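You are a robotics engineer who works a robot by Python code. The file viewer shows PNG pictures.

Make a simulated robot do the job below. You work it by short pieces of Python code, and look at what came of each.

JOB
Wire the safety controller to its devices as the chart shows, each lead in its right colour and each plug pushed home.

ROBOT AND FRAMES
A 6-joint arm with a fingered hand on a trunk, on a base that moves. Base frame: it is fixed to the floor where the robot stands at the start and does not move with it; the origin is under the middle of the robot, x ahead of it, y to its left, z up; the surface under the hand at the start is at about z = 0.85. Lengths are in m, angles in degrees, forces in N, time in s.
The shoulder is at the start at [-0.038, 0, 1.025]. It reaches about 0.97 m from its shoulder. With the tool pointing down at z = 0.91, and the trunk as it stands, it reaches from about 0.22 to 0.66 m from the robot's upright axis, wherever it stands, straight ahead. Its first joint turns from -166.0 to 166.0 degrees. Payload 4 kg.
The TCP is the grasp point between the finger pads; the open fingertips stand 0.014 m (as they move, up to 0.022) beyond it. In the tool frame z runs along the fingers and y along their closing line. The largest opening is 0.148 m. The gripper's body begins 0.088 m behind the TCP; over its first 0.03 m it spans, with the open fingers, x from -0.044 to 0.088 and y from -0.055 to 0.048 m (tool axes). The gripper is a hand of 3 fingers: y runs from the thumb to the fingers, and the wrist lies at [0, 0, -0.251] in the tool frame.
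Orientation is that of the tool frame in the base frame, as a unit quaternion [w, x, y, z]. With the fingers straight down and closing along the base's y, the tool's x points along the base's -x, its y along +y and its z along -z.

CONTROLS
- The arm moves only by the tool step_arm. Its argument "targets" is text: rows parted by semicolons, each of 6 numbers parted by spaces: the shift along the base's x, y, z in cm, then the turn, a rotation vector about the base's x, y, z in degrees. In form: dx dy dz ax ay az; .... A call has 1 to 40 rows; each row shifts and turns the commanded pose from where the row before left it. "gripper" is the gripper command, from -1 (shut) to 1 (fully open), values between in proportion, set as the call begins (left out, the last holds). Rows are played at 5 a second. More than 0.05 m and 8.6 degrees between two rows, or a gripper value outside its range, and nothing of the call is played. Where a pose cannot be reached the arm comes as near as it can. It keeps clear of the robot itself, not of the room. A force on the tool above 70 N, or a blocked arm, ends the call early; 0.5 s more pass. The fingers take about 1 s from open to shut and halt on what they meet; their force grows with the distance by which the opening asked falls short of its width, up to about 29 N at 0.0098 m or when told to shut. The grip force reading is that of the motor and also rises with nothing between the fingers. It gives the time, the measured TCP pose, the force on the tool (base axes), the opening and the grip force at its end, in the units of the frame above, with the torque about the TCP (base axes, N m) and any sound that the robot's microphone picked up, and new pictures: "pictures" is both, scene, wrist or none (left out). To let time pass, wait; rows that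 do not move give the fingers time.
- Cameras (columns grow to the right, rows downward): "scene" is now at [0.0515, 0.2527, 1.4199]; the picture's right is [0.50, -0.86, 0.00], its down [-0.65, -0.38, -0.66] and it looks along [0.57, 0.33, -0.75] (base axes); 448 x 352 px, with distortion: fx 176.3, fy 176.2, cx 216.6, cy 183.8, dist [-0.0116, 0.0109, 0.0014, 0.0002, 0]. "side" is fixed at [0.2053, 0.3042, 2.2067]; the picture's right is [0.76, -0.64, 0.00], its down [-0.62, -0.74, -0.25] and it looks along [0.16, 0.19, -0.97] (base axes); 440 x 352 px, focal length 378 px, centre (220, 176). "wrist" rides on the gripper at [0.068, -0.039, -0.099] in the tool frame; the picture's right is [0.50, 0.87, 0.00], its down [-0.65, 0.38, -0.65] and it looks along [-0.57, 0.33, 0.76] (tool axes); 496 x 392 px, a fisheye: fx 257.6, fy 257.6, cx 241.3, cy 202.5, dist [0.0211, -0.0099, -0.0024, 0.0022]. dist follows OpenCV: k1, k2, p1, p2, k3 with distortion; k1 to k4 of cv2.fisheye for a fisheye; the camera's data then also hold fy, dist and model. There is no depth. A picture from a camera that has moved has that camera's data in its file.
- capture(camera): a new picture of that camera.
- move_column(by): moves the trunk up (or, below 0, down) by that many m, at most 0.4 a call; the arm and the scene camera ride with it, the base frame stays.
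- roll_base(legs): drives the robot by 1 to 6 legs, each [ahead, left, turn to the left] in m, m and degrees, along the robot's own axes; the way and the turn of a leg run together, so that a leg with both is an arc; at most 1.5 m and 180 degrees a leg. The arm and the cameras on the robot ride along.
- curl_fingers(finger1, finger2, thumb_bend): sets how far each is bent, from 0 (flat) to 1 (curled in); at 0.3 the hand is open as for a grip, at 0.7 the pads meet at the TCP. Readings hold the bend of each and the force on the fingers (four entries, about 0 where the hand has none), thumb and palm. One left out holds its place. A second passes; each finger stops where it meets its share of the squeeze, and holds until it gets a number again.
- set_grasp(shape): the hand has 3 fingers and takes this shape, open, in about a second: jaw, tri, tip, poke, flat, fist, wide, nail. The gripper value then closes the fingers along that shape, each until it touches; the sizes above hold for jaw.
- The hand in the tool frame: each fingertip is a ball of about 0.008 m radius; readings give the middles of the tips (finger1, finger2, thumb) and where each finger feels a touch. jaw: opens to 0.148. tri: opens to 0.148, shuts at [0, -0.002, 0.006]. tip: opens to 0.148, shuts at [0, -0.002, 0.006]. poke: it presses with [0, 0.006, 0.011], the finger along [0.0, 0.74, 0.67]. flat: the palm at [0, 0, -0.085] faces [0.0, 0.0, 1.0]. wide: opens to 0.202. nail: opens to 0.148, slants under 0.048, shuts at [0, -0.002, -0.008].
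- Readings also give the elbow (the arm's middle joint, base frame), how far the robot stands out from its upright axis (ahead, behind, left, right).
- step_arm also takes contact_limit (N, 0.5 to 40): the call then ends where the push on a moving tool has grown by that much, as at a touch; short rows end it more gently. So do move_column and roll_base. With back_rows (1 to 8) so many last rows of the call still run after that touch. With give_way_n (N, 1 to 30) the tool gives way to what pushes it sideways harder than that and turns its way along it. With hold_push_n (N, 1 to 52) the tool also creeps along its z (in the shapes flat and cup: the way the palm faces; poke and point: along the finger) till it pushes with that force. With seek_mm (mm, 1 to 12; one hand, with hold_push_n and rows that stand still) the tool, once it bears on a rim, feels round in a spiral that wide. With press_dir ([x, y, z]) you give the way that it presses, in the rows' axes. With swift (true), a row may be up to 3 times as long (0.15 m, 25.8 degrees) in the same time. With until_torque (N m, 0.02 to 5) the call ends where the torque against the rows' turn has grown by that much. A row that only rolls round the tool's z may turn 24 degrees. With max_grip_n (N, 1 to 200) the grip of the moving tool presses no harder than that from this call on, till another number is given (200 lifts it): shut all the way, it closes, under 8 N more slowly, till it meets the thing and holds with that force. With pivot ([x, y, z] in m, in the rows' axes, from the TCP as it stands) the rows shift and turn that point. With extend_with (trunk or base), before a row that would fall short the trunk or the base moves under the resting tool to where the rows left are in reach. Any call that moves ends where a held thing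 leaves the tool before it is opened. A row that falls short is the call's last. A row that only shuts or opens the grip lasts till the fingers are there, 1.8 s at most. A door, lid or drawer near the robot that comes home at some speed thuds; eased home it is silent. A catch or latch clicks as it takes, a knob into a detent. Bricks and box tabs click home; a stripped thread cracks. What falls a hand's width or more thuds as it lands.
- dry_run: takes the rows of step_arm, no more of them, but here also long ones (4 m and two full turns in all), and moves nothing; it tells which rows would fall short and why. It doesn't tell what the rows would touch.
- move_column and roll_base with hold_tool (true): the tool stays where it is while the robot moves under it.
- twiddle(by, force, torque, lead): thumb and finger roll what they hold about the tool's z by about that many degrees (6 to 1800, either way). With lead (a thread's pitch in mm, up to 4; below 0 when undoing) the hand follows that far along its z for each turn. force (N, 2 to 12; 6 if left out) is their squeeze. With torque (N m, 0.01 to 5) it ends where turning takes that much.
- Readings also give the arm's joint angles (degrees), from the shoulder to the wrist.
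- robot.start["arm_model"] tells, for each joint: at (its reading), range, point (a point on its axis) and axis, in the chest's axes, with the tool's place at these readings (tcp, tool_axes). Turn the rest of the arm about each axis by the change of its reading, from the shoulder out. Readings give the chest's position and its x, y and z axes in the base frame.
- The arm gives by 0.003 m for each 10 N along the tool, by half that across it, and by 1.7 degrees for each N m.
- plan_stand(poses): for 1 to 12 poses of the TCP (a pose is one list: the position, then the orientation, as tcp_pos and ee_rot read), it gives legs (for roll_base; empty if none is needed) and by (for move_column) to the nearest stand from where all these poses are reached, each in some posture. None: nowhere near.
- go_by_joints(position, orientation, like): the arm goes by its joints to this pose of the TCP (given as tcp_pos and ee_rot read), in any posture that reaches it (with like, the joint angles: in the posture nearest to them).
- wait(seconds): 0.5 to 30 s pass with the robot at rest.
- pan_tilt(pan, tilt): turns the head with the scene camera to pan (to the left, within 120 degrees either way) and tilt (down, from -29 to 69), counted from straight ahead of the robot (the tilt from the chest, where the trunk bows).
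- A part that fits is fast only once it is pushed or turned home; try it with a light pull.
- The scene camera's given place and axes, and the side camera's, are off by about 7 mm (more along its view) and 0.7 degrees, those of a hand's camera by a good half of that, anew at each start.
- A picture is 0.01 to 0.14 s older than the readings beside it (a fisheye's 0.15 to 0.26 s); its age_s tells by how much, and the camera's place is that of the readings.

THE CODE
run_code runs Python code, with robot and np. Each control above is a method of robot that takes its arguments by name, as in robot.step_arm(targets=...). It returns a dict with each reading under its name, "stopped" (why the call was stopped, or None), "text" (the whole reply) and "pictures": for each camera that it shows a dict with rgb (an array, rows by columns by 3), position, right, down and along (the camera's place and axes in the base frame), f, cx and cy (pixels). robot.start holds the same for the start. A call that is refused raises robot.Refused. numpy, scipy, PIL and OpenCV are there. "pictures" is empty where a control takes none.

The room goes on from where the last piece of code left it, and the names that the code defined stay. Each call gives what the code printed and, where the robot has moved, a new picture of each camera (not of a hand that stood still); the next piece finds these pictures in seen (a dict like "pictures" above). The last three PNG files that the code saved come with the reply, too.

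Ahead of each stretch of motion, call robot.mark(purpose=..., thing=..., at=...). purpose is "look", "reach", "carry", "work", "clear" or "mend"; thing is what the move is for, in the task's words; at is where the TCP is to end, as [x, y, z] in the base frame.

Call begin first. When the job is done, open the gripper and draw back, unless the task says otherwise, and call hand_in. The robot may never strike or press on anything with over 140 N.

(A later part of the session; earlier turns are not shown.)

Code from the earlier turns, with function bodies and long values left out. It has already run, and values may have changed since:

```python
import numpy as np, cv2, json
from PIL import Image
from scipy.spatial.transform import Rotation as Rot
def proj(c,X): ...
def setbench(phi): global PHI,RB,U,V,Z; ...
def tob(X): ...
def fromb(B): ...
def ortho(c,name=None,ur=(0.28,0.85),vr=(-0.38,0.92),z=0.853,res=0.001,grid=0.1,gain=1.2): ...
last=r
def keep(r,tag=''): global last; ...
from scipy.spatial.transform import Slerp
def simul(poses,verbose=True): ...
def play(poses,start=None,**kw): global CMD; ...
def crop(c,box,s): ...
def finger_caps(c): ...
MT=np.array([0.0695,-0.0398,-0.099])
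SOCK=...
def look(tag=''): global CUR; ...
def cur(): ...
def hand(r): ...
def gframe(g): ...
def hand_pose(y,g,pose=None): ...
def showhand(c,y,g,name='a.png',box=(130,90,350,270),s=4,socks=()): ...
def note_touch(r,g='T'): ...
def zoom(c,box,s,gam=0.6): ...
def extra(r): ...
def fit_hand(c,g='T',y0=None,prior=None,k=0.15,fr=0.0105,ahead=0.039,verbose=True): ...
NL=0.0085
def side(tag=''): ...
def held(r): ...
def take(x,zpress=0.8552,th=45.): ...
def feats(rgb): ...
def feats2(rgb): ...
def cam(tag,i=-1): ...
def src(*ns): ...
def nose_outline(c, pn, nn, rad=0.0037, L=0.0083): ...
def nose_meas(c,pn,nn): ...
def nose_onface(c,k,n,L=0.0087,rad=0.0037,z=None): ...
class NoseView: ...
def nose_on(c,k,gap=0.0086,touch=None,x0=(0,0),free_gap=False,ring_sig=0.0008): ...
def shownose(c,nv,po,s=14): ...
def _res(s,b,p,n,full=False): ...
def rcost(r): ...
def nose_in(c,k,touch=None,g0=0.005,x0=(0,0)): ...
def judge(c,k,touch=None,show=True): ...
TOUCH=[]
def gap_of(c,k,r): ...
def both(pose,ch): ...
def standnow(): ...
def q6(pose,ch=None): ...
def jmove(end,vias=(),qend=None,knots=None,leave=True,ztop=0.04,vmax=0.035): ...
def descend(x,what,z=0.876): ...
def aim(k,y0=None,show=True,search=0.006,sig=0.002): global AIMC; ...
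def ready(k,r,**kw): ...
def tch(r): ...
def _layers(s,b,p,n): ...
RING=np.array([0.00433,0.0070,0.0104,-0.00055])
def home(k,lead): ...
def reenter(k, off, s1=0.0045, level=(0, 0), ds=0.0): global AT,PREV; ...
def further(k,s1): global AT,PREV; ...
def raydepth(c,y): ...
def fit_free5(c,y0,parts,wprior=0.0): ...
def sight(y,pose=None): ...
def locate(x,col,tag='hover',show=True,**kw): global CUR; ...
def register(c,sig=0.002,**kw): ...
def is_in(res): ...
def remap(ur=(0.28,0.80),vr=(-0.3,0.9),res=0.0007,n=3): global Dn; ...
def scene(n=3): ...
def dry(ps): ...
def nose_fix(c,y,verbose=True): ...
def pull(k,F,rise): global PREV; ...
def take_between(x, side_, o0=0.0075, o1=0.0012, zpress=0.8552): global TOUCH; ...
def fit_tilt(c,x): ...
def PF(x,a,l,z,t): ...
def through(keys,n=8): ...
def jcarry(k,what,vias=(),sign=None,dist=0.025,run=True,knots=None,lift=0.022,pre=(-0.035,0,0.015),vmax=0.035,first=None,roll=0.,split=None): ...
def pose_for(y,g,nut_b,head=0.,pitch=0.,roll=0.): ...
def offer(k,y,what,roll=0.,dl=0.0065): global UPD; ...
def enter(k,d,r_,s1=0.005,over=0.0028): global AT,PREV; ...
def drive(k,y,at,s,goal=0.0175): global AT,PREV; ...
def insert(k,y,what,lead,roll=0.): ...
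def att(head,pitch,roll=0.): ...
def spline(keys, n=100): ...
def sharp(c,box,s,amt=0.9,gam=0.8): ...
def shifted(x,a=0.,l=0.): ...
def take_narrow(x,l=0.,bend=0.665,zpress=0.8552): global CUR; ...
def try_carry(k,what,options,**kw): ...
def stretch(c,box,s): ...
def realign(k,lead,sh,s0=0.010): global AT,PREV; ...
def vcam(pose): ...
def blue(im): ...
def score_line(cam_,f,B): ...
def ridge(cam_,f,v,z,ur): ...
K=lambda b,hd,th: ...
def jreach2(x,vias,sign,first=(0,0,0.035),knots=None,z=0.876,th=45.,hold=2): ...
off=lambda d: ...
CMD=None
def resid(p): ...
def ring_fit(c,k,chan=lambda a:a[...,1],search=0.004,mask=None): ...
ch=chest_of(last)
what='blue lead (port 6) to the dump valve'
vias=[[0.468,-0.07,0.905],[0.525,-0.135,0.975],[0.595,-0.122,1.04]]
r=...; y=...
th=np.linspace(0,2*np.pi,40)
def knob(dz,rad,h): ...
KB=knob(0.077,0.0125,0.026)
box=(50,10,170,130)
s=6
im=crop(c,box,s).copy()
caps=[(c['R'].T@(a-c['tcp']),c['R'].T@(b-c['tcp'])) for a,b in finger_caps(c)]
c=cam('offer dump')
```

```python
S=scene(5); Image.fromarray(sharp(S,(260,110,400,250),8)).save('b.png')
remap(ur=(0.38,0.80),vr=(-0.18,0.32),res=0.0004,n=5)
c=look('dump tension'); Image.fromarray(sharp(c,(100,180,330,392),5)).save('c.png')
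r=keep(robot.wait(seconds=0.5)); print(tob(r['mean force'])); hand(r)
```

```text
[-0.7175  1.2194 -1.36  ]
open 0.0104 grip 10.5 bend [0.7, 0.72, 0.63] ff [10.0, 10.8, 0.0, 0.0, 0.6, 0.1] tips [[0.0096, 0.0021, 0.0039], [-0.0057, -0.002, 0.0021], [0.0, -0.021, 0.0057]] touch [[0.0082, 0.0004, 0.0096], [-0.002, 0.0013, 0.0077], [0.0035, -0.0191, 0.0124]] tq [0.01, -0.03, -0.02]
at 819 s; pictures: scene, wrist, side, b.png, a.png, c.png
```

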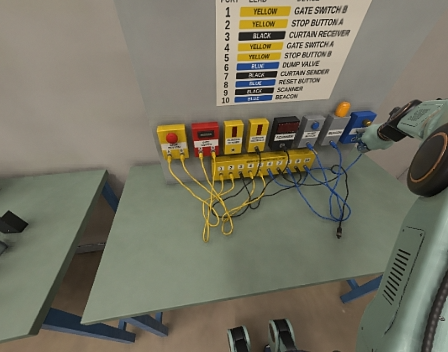

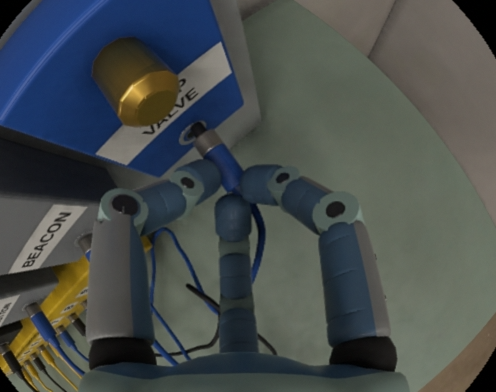

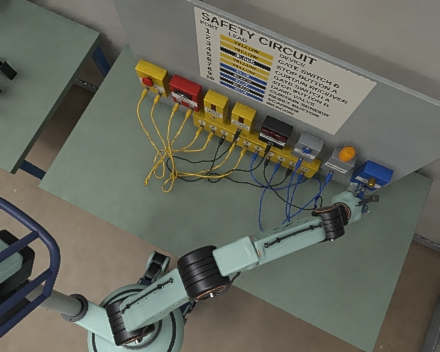

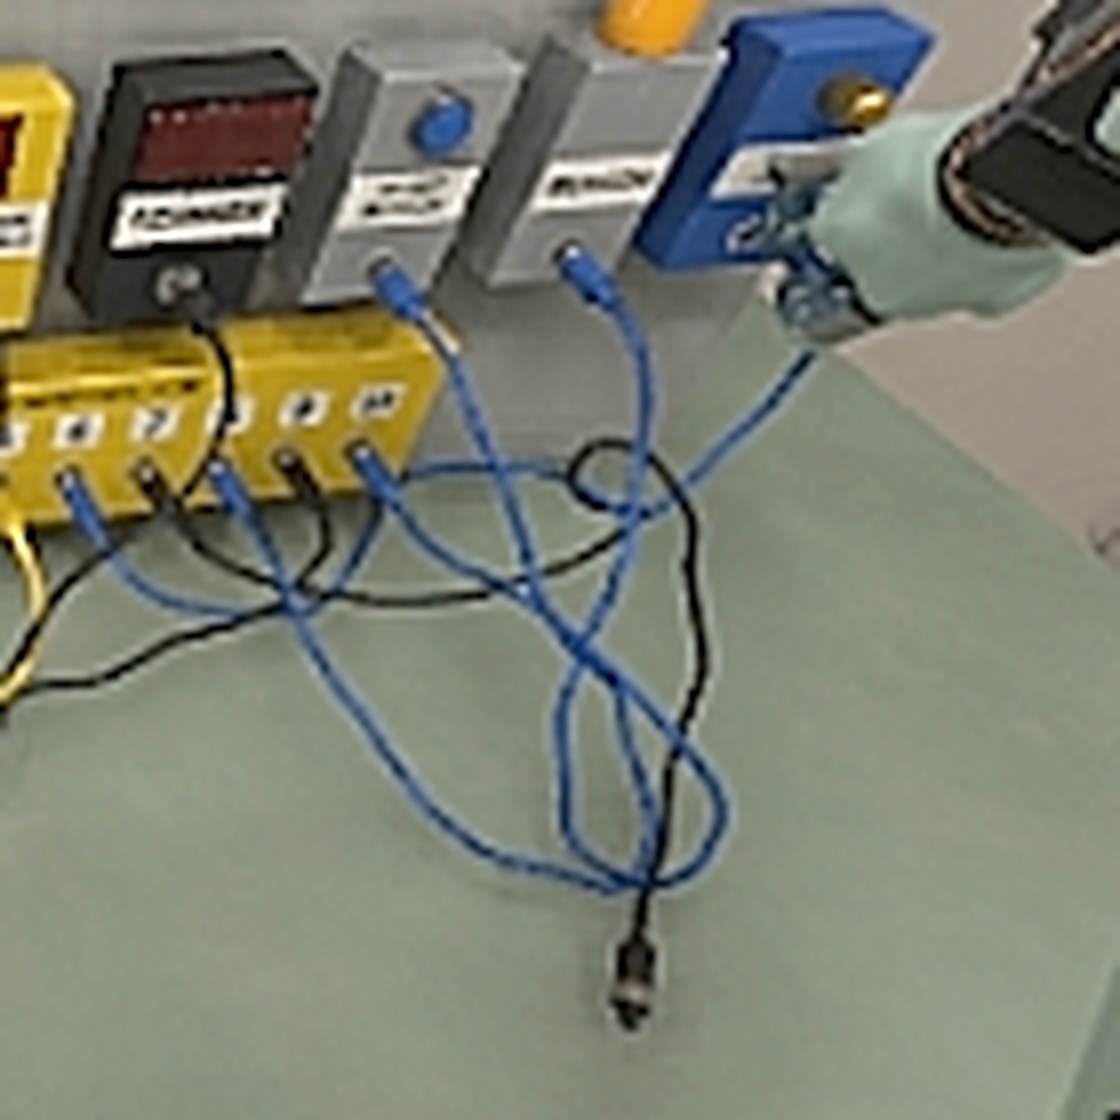

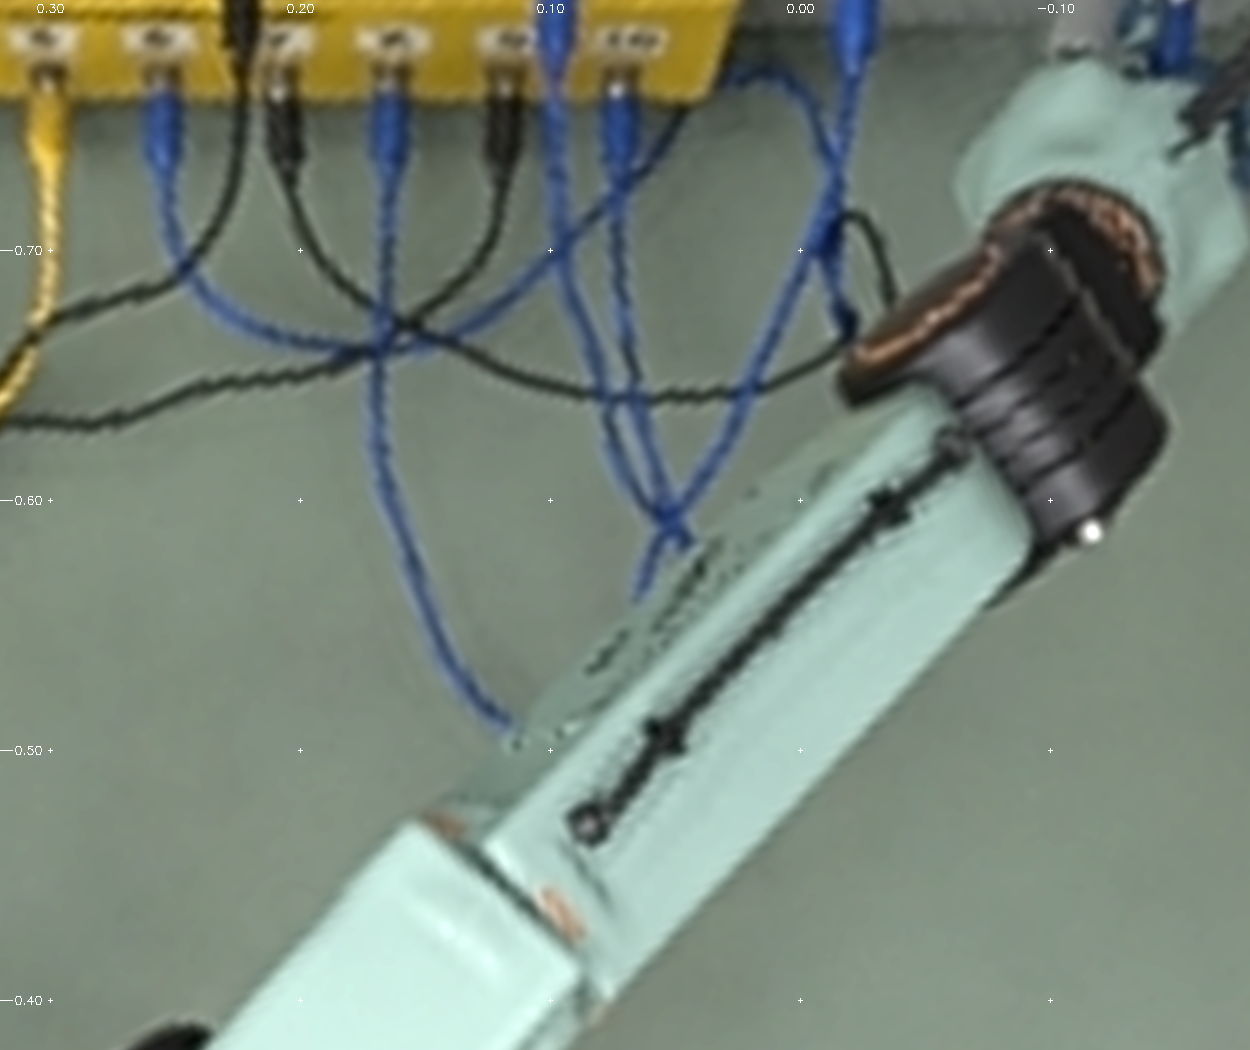

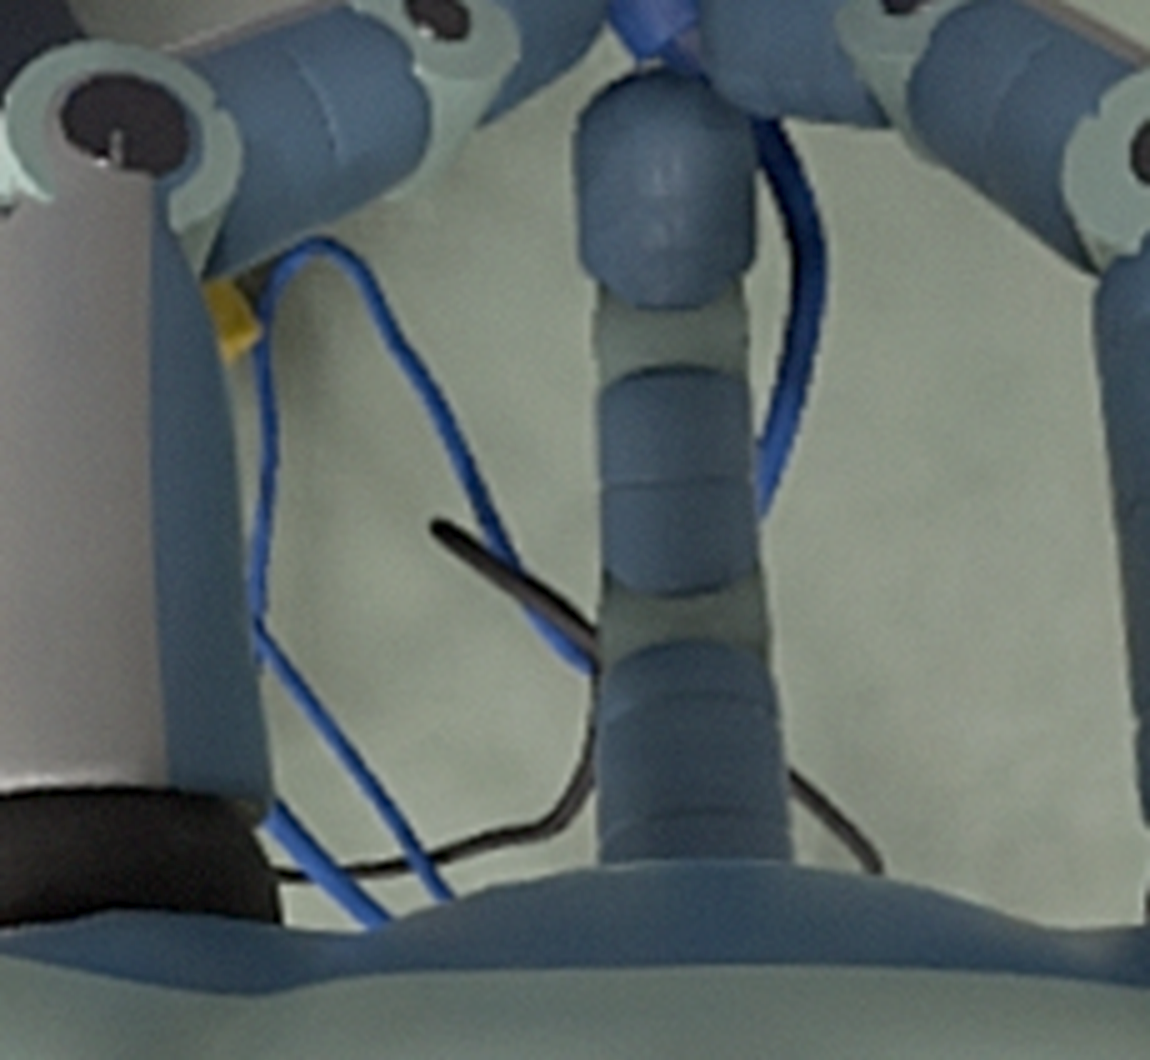

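```python
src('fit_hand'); TOUCH.clear(); note_touch(r)
c=look('dump refit'); y0=y.copy(); y0[1]-=0.003; y0[2]+=0.002; y0[3]-=4; y0[4]+=3
y2=fit_hand(c,'T',y0); showhand(c,y2,'T','a.png',box=(160,100,300,230),s=7,socks=[SOCK['dump']])
G=gframe('T'); nt=(y2[:3]-G.T@c['tips'][:2].mean(0))*1e3; print(y2,nt,'axis under the tips %.1f'%(nt[2]-nt[0]*np.tan(np.radians(y2[4]))))
pn,nn=hand_pose(y2,'T'); print(((tob(pn+nn*NL)-SOCK['dump'])*1e3).round(1),tob(nn))
```

```text
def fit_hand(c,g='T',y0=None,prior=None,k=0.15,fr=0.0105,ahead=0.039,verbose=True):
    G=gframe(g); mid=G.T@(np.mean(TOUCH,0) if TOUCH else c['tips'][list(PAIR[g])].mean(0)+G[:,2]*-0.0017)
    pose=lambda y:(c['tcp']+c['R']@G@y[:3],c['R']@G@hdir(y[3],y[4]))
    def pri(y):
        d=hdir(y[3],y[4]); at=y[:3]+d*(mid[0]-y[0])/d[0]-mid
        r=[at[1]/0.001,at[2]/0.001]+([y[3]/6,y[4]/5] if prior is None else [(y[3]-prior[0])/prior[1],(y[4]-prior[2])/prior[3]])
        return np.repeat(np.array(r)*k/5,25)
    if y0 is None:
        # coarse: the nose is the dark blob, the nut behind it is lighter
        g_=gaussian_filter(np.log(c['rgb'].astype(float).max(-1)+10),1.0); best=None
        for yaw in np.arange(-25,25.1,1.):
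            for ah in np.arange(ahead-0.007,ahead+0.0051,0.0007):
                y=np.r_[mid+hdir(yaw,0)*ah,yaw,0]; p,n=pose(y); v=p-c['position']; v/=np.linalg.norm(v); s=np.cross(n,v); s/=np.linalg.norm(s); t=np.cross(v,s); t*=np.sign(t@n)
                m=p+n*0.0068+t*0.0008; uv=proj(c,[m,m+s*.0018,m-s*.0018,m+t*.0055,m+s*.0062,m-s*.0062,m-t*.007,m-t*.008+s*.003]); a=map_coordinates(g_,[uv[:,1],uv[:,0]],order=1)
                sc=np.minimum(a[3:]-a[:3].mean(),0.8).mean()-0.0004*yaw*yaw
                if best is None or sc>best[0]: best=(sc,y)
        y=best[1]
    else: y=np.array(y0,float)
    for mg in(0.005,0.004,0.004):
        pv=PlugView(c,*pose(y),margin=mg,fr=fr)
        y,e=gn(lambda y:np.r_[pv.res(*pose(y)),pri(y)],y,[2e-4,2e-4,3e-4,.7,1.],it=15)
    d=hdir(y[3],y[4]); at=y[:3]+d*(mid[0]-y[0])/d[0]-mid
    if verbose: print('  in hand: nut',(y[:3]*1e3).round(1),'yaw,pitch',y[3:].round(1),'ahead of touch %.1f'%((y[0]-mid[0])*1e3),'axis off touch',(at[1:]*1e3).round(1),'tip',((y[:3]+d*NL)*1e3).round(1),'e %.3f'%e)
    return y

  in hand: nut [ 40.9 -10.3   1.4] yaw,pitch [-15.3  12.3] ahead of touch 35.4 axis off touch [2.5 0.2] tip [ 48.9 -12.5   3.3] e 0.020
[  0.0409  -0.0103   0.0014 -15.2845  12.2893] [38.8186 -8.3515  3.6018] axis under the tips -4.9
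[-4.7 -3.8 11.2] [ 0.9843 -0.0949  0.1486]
at 819 s; pictures: a.png
```

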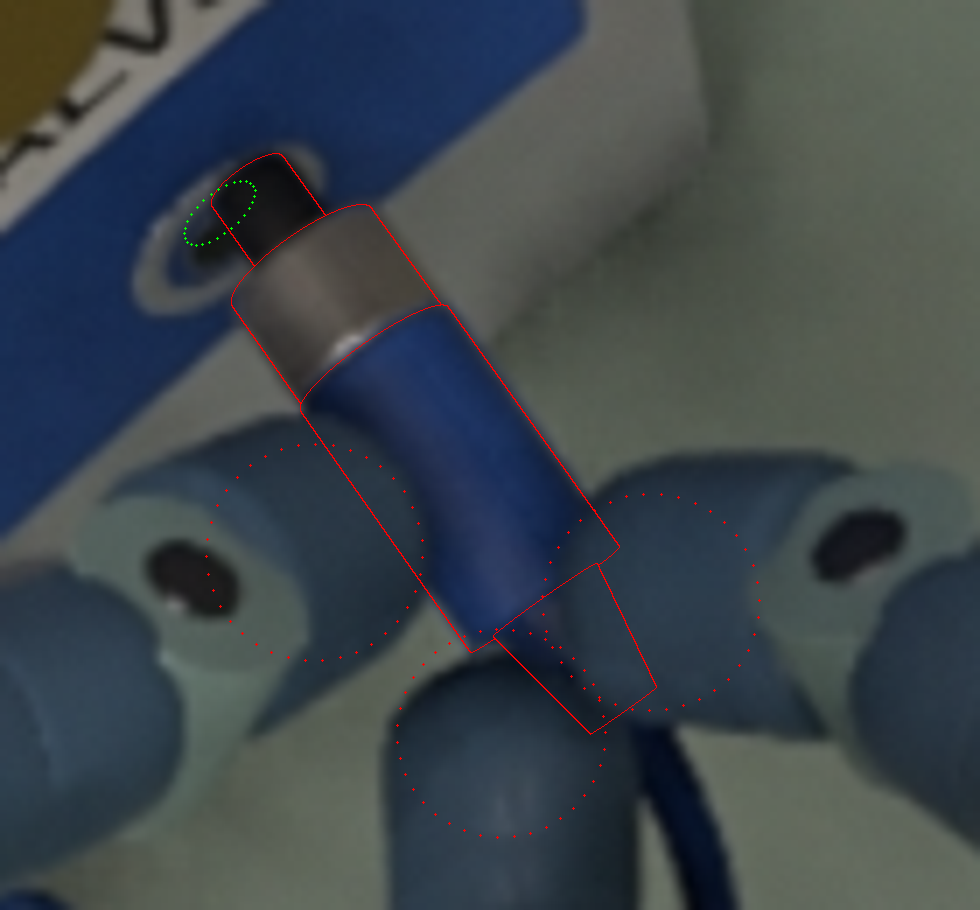

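```python
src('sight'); k='dump'
b1=ring_fit(cam('aim dump'),k,chan=lambda a:a[...,0],search=0.003); b2=ring_fit(c,k,chan=lambda a:a[...,0],search=0.006); print(b1,b2)
def rayto(cc,b): 
    o=tob(cc['position']); X=SOCK[k]+[RING[3],b[1],b[2]]; return o,(X-o)/np.linalg.norm(X-o)
(o1,d1_),(o2,d2_)=rayto(cam('aim dump'),b1),rayto(c,b2); print(d1_,d2_)
A=sum(np.eye(3)-np.outer(d_,d_) for d_ in(d1_,d2_)); X=np.linalg.solve(A,sum((np.eye(3)-np.outer(d_,d_))@o_ for o_,d_ in((o1,d1_),(o2,d2_)))); print('two-view ring - model',((X-[RING[3],0,0]-SOCK[k])*1e3).round(1))
y2=nose_fix(c,y2); pn,nn=hand_pose(y2,'T'); print(y2,((tob(pn+nn*NL)-SOCK[k])*1e3).round(1))
```

```text
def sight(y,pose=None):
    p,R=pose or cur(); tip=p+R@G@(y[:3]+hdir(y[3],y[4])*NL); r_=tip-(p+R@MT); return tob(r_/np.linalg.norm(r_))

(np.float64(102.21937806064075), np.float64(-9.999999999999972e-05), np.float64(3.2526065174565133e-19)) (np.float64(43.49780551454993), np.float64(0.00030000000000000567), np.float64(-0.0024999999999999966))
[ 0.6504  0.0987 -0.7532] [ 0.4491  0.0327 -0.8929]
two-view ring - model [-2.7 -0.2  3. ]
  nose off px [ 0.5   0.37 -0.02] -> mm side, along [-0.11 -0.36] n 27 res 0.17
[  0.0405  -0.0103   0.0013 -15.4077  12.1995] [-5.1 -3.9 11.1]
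at 819 s; pictures: none, as the robot has not moved
```

```python
for kk in SOCK: SOCK[kk]=SOCK[kk]+[0,0.0003,-0.0025]
def relook(k,y):
    c=look('offer '+k); b=ring_fit(c,k,chan=lambda a:a[...,0],search=0.004); print('  ring',np.round(b[1:],4))
    for kk in SOCK: SOCK[kk]=SOCK[kk]+[0,b[1],b[2]]
    y=fit_hand(c,'T',y); r_=sight(y); pn,nn=hand_pose(y,'T'); d=tob(pn+nn*NL)-SOCK[k]
    xa,_,nv,pa=nose_on(c,k,gap=0.0086-d[0],x0=d[1:],touch=tch(last)); d2=np.r_[d[0],xa[2:]]; off=lambda d:((d-r_*d[0]/r_[0])[1:]*1e3).round(2)
    print('  tip-socket',(d*1e3).round(1),'off: fit',off(d),'seen',off(d2),'ring',(xa[:2]*1e3).round(1),'r',r_.round(2))
    im=shownose(c,nv,pa,8); h=im.shape[0]//2; Image.fromarray(np.hstack([im[:h],im[h:]])).save('c.png'); showhand(c,y,'T','a.png',box=(160,100,300,230),s=6,socks=[SOCK[k]])
    return y,d,d2,r_
r_=sight(y2); d=tob(pn+nn*NL)-SOCK[k]; tgt=r_*(-0.0045)/r_[0]; print(r_,d,tgt)
p,R=cur(); e_=(p+fromb(tgt-d),R); r=play([((p+e_[0])/2,R)]+[e_]*4); note_touch(r); print(tob(r['mean force'])); hand(r)
y3,d,d2,r_=relook(k,y2)
```

```text
[ 0.4884 -0.0051 -0.8726] [-0.0051 -0.0042  0.0136] [-0.0045  0.      0.008 ]
t 820.2 stop None tcpB [ 0.6977 -0.0931  1.0435] F [-0.   0.1  0. ] J [41.5, 28.9, 72.0, 25.7, 28.6, 107.2]
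  off [ 0.1 -0.9  2.2] mm [ 0.04 -0.05  0.01] deg
[-0.0585  0.4007 -0.56  ]
open 0.0104 grip 10.2 bend [0.7, 0.72, 0.63] ff [10.4, 10.1, 0.0, 0.1, 0.6, 0.0] tips [[0.0096, 0.0021, 0.0039], [-0.0057, -0.002, 0.0021], [0.0, -0.021, 0.0057]] touch [[0.0082, -0.0005, 0.0098], [-0.0027, 0.0009, 0.0079], [0.0036, -0.0185, 0.0122]] tq [-0.01, -0.01, -0.02]
  ring [ 0.0001 -0.0005]
  in hand: nut [41.3 -9.3  0.7] yaw,pitch [-13.5  11.1] ahead of touch 35.5 axis off touch [2.1 0.1] tip [ 49.5 -11.3   2.3] e 0.019
  tip-socket [-4.3  0.3  7.8] off: fit [0.3  0.17] seen [0.14 0.59] ring [ 0.  -1.6] r [ 0.49 -0.   -0.87]
at 820 s; pictures: scene, wrist, side, c.png, a.png
```

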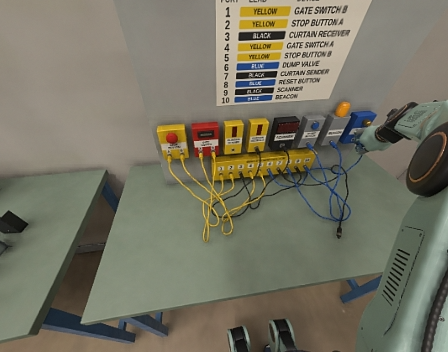

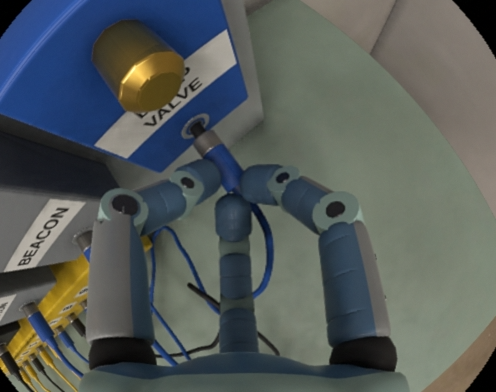

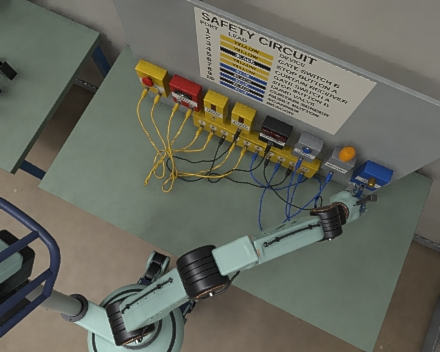

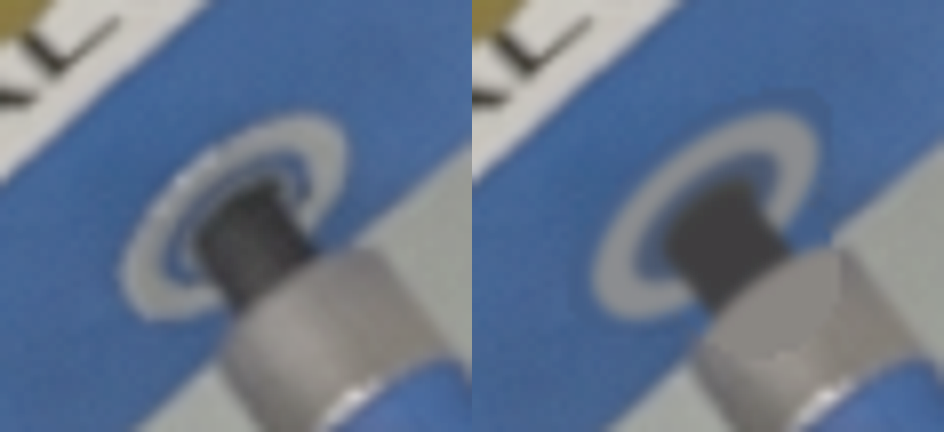

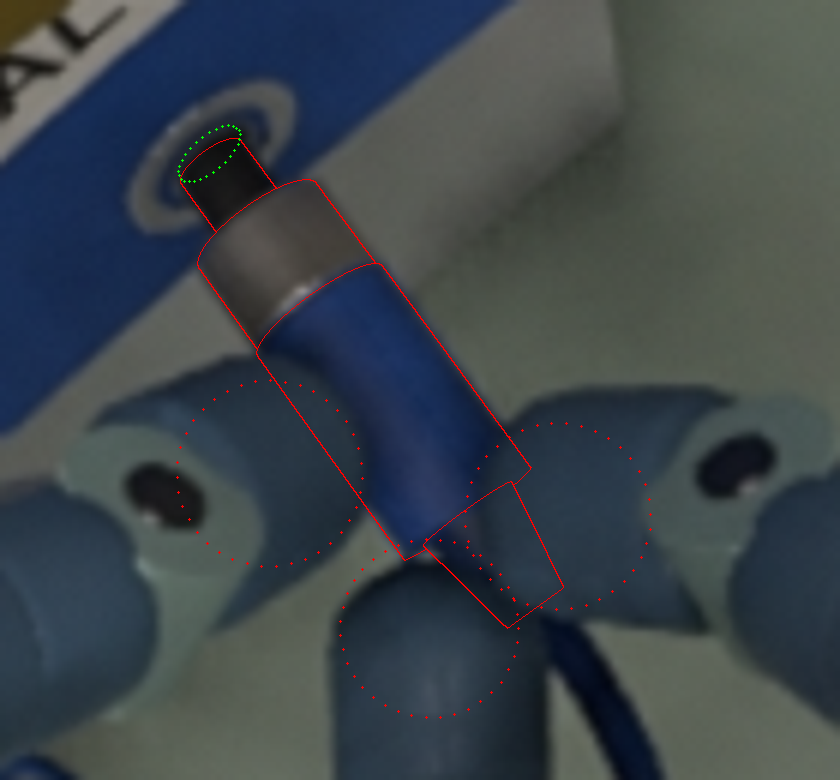

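```python
p,R=cur(); dd=0.5*(d+d2); P0=p-fromb(dd); rw=fromb(r_); RD=R
r=play([(P0+rw*a,R) for a in(-0.0065,-0.004,-0.002,-0.002,-0.002,-0.002)]); PREV=CMD; note_touch(r); print(tob(r['mean force'])); hand(r)
y4,d,d2,_=relook(k,y3)
```

```text
t 821.5 stop None tcpB [ 0.7007 -0.0932  1.0384] F [-2.2  0.8  1.2] J [41.3, 29.6, 71.8, 25.9, 28.0, 107.1]
  off [ 0.2 -0.5  2.7] mm [-0.12  0.02 -0.14] deg
[-2.0908  0.8143  0.74  ]
open 0.0108 grip 12.0 bend [0.7, 0.72, 0.63] ff [11.5, 10.2, 0.0, 0.1, 2.7, 0.0] tips [[0.0096, 0.0021, 0.0039], [-0.0057, -0.002, 0.0021], [0.0003, -0.0216, 0.0062]] touch [[0.0082, 0.0002, 0.0102], [-0.0017, 0.001, 0.0084], [0.005, -0.0235, 0.0154]] tq [0.0, -0.06, 0.04]
  ring [-0.0007  0.0034]
  in hand: nut [41.1 -9.6  0.9] yaw,pitch [-13.9  11.7] ahead of touch 35.2 axis off touch [2.2 0. ] tip [ 49.2 -11.6   2.6] e 0.020
  tip-socket [-0.2  0.1  0.8] off: fit [0.1  0.46] seen [0.05 0.64] ring [ 0.1 -1.5] r [ 0.49 -0.   -0.87]
at 822 s; pictures: scene, wrist, side, c.png, a.png
```

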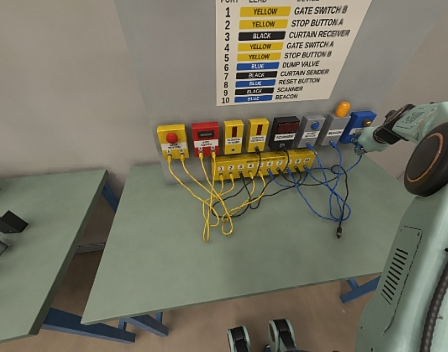

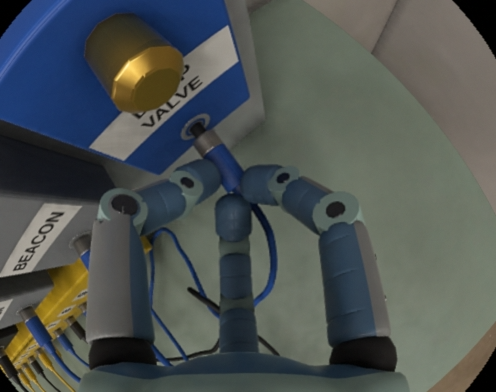

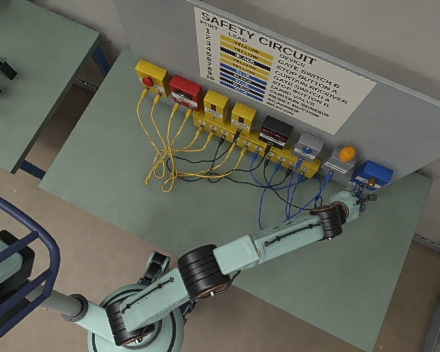

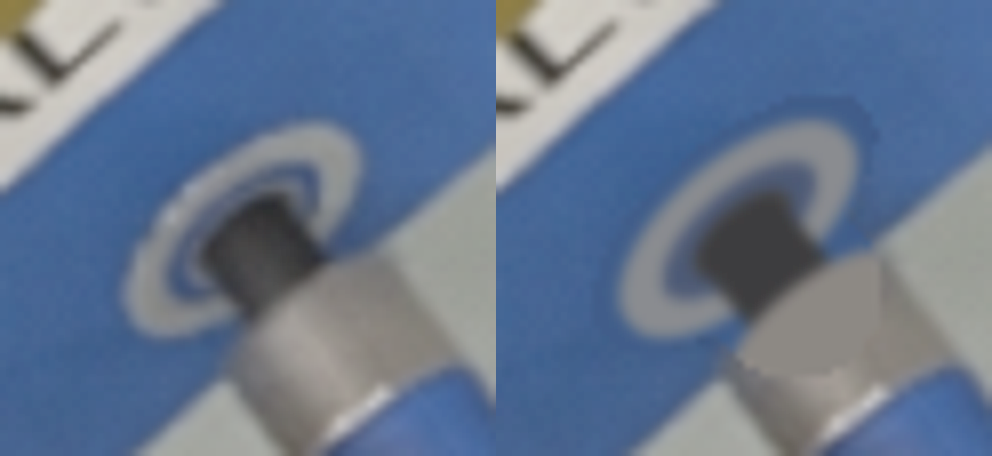

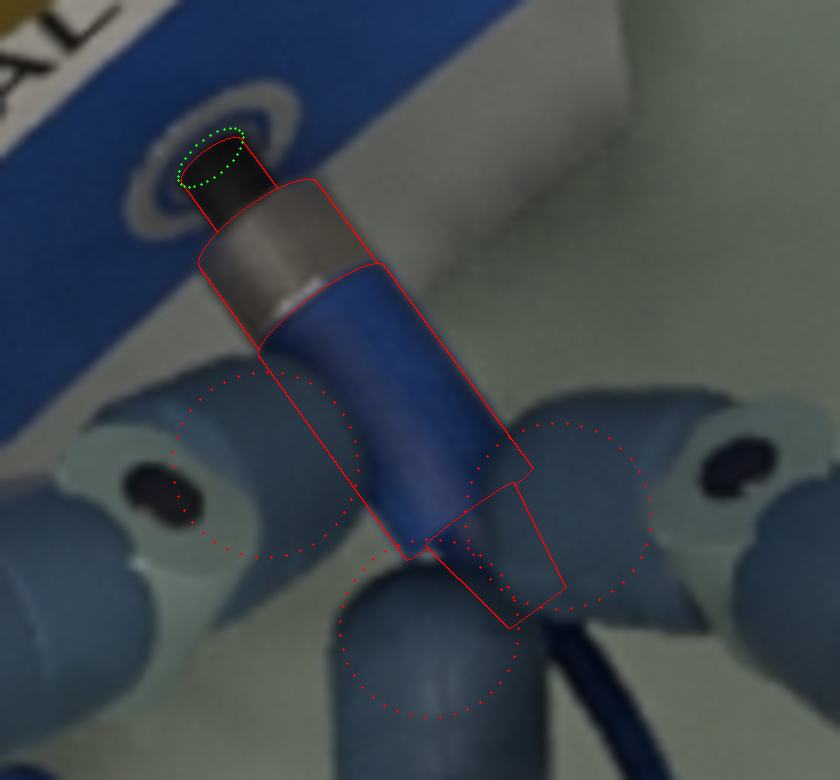

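```python
pn,nn=hand_pose(y4,'T'); print('dir',tob(nn)); tail=tob(pn-nn*0.0385)-SOCK[k]; print('boot - socket',(tail*1e3).round(1))
sh=np.array([0.003,-tail[1]*0.7,-tail[2]*0.9]); p1=PREV[0]
ps=[(p1+fromb(sh*[a,b,b]),RD) for a,b in((.3,.3),(.6,.65),(1,1),(1,1),(1,1),(1,1))]
r=play(ps,start=PREV); PREV=ps[-1]; print(tob(r['mean force'])); hand(r); TOUCH.clear(); note_touch(r)
c=look('entry'); print(judge(c,k,touch=tch(r))); y5=fit_hand(c,'T',y4); showhand(c,y5,'T','b.png',box=(160,100,300,230),s=6,socks=[SOCK[k]])
```

```text
dir [ 0.9883 -0.0799  0.1296]
boot - socket [-46.7   3.9  -5.3]
t 822.8 stop None tcpB [ 0.7019 -0.0981  1.0421] F [-4.8  2.3 -0.7] J [41.5, 30.2, 70.0, 25.1, 29.4, 107.8]
  off [-1.6 -2.6  1.7] mm [ 0.2   0.19 -0.02] deg
[-4.986   2.2498 -0.71  ]
open 0.0114 grip 11.5 bend [0.7, 0.72, 0.63] ff [8.9, 11.9, 0.0, 0.0, 2.2, 0.1] tips [[0.0095, 0.0029, 0.0041], [-0.0064, 0.0, 0.0024], [0.0003, -0.0216, 0.0062]] touch [[0.0066, 0.001, 0.009], [-0.0022, 0.0023, 0.0083], [0.0044, -0.0231, 0.0151]] tq [0.03, 0.02, 0.07]
  on rim: ring [0.1 0.1] nose off [ 0.93 -1.64] cost 0.551 | in hole: gap 7.9 cost 0.201
(array([ 0.0009, -0.0016]), np.float64(0.007880449741723588), 0.5505694418736666, 0.2012422173600177)
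  in hand: nut [41.6 -5.1 -1.3] yaw,pitch [-6.5  9.3] ahead of touch 36.6 axis off touch [ 1.3 -0. ] tip [49.9 -6.   0.1] e 0.020
at 823 s; pictures: scene, wrist, side, a.png, b.png
```

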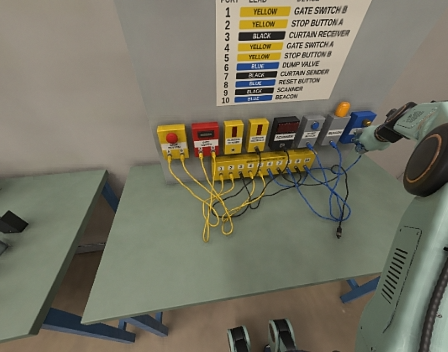

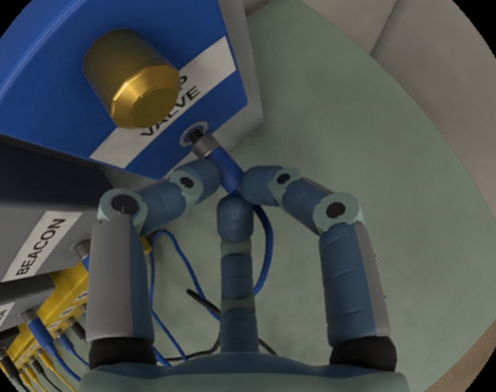

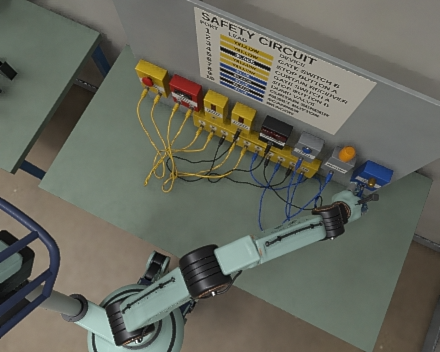

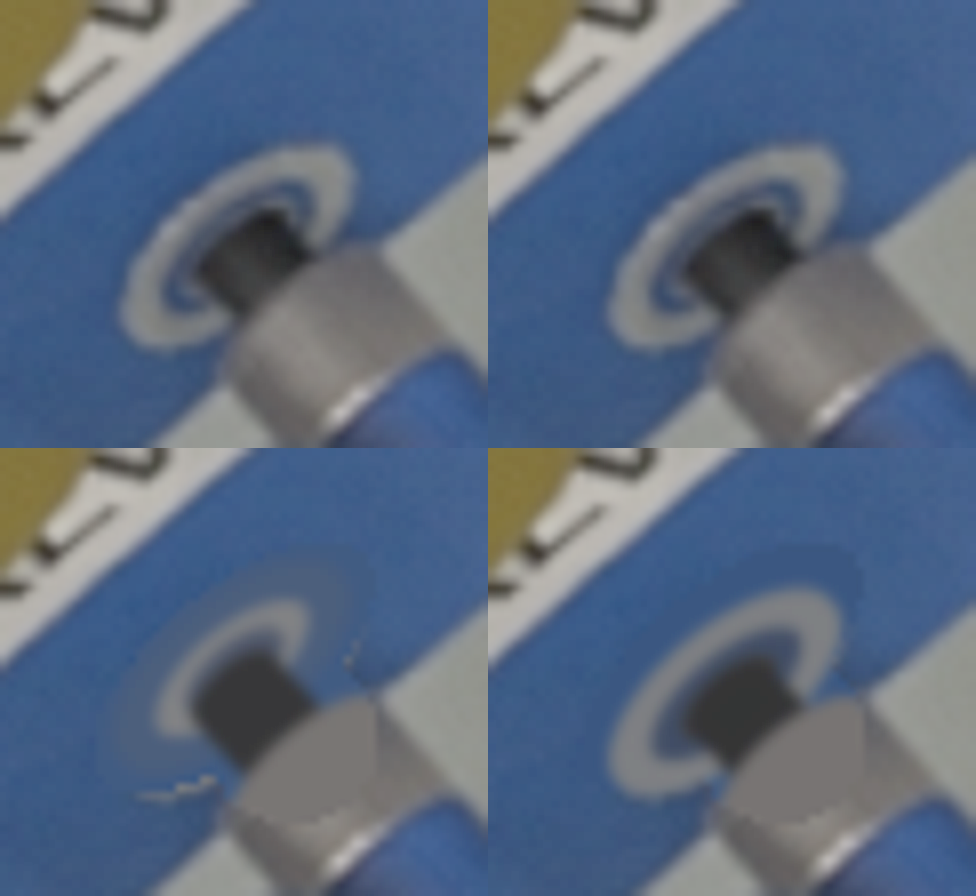

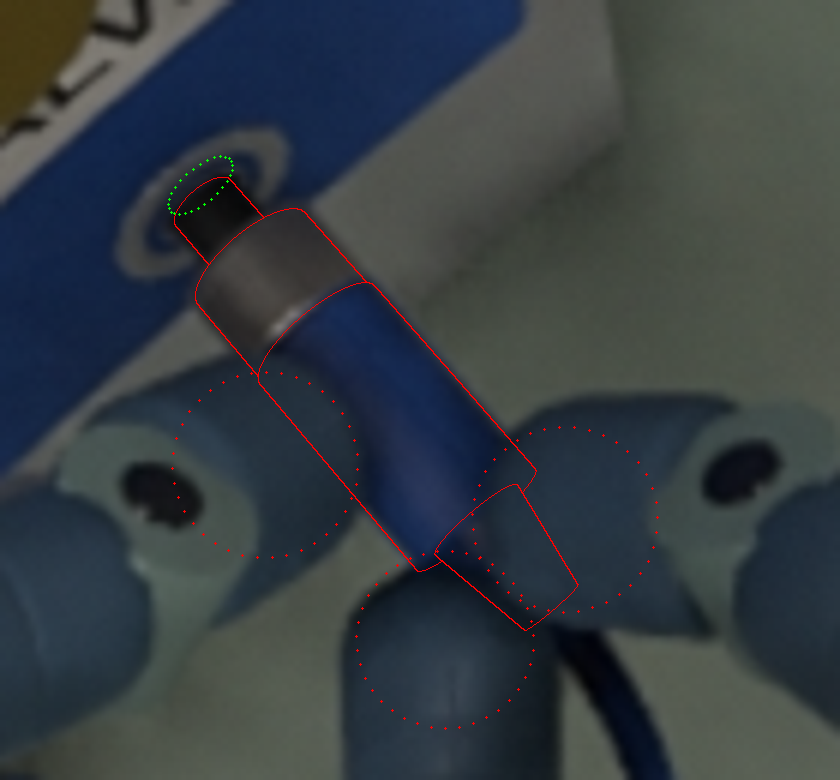

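```python
pn,nn=hand_pose(y5,'T'); print('dir',tob(nn).round(3)); tail=tob(pn-nn*0.0385)-SOCK[k]; print('boot - socket',(tail*1e3).round(1), 'nose',((tob(pn+nn*NL)-SOCK[k])*1e3).round(1))
tb=cur()[1].T@(pn-nn*0.0385-cur()[0]); print('pivot in tool',tb.round(4))
R1=att(0.,5.,-30.); print('turn',tob(Rot.from_matrix(R1@RD.T).as_rotvec(degrees=True)).round(1))
dn=tob(nn); sh=np.array([0.0005,0.0465*dn[1],0.0465*dn[2]]); print('shift',sh)
piv=PREV[0]+RD@tb; sl=Slerp([0,1],Rot.from_matrix([RD,R1]))
ps=[(piv+fromb(sh)*t-sl(t).as_matrix()@tb,sl(t).as_matrix()) for t in(.1,.25,.42,.6,.78,.92,1,1,1,1)]
simul(ps)
p,R=ps[-1]; p=p+U*0.012; dm=[]
for a,b in caps:
    P=np.array([tob(p+R@(a+(b-a)*t)) for t in np.linspace(0,1,12)]); dm.append(np.linalg.norm(P[:,None]-KB[None],axis=2).min()-0.0105)
print('knob',np.round(dm,3))
```

```text
dir [1.    0.005 0.021]
boot - socket [-46.6   0.8  -3.7] nose [ 0.4  1.  -2.7]
pivot in tool [0.0008 0.0026 0.008 ]
turn [  1.9 -14.9  -0.9]
shift [0.0005 0.0002 0.001 ]
rows 10 endJ [44. 28. 83. 77. 20. 63.] margin [120.  88.  64.  87.  88.  67.] min|J6| 20 err 0.0000 wrist umax 0.549
knob [0.049 0.049 0.058 0.056 0.066 0.087 0.026 0.02  0.02 ]
at 823 s; pictures: none, as the robot has not moved
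```

```python
R1=att(0.,3.,-30.); sl=Slerp([0,1],Rot.from_matrix([RD,R1])); sh=np.array([0.001,0.0,0.0015])
ps=[(piv+fromb(sh)*t-sl(t).as_matrix()@tb,sl(t).as_matrix()) for t in(.06,.17,.3,.43,.56,.69,.82,.93,1,1,1,1)]
r=play(ps,start=PREV); PREV=ps[-1]; print(tob(r['mean force'])); hand(r); TOUCH.clear(); note_touch(r)
c=look('entry'); b=ring_fit(c,k,chan=lambda a:a[...,0],search=0.005); print('ring',b)
for kk in SOCK: SOCK[kk]=SOCK[kk]+[0,b[1],b[2]]
print(judge(c,k,touch=tch(r))); print('touch - socket',((tob(c['tcp']+c['R']@tch(r))-SOCK[k])*1e3).round(1))
Image.fromarray(zoom(c,(160,100,300,230),6)).save('b.png')
```

```text
t 825.3 stop None tcpB [ 0.701  -0.0969  1.041 ] F [-4.9  2.5 -2.3] J [43.6, 28.0, 80.4, 66.0, 20.8, 73.3]
  off [-2.1 -1.3 -0.3] mm [0.05 0.37 0.27] deg
[-5.0205  2.3426 -2.53  ]
open 0.0109 grip 11.4 bend [0.7, 0.72, 0.63] ff [7.7, 14.8, 0.1, 0.0, 0.0, 0.1] tips [[0.0093, 0.0032, 0.0034], [-0.0073, 0.0006, 0.0022], [-0.0002, -0.0211, 0.0058]] touch [[0.0051, 0.0028, 0.0085], [-0.0043, 0.0005, 0.01], None] tq [-0.03, 0.11, 0.03]
ring (np.float64(63.90129178914973), np.float64(0.0012999999999999947), np.float64(-0.0003000000000000035))
  on rim: ring [ 0.1 -1. ] nose off [-0.39  3.94] cost 0.296 | in hole: gap 6.4 cost 0.224
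(array([-0.0004,  0.0039]), np.float64(0.006378629576518617), 0.29608712100878803, 0.22392315742923302)
touch - socket [-43.4   0.9  -2.8]
at 825 s; pictures: scene, wrist, side, a.png, b.png
```

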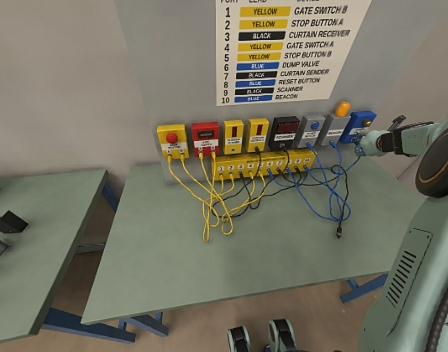

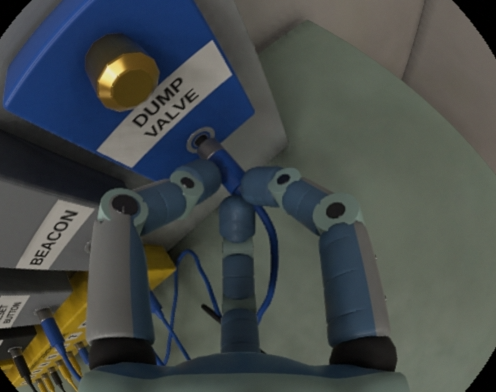

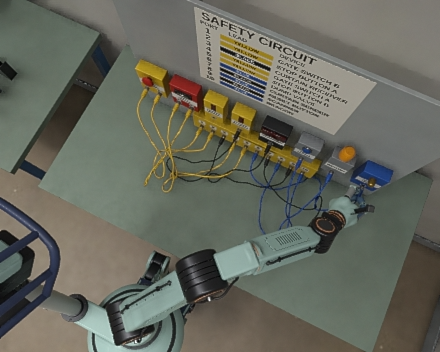

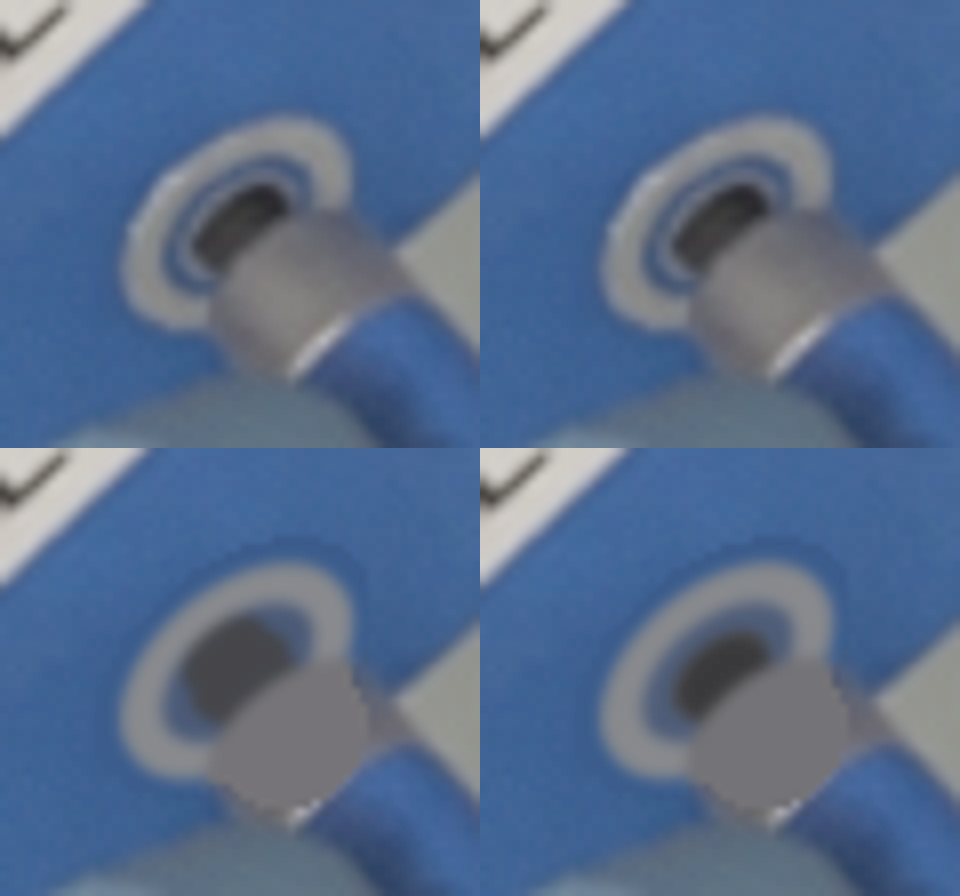

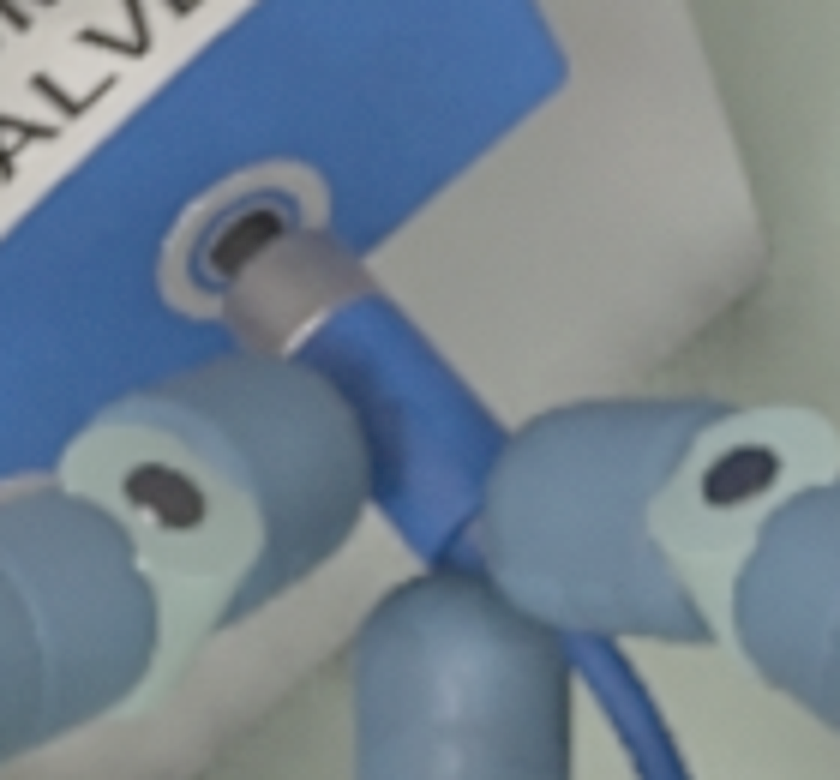

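```python
UPD=fromb([0,0.15,0.99]); pb,Rb=PREV
at=lambda s:(pb+U*(s-0.005)+UPD*0.3*(s-0.005),Rb); AT=(at,0.005)
home('dump','bC'); hand(last); print(tob(last['mean force']))
```

```text
t 826.8 stop None tcpB [ 0.7073 -0.0957  1.0448] F [-21.3   4.2  -3.2] J [43.1, 28.6, 78.5, 60.9, 20.9, 78.8]
  off [-8.3 -0.7 -0.2] mm [0.12 0.79 0.03] deg
  push 21.3 N None [12.1, 21.0, 0.0, 0.0, 0.0, 0.0]
  NO SNAP
  panel shift [-2.2  0.8 -1.2] {}
  on rim: ring [-0.6 -0.1] nose off [2.57 3.74] cost 0.338 | in hole: gap 5.3 cost 0.242
  NOT HOME
open 0.0152 grip 16.9 bend [0.69, 0.7, 0.63] ff [12.1, 21.0, 0.0, 0.0, 0.0, 0.0] tips [[0.0097, 0.0078, 0.005], [-0.007, 0.0073, 0.0038], [-0.0002, -0.0211, 0.0058]] touch [[0.0071, 0.0057, 0.0106], [-0.0067, 0.005, 0.0126], None] tq [-0.05, 0.26, -0.06]
[-21.0324   3.8113  -3.07  ]
at 827 s; pictures: scene, wrist, side, a.png
```

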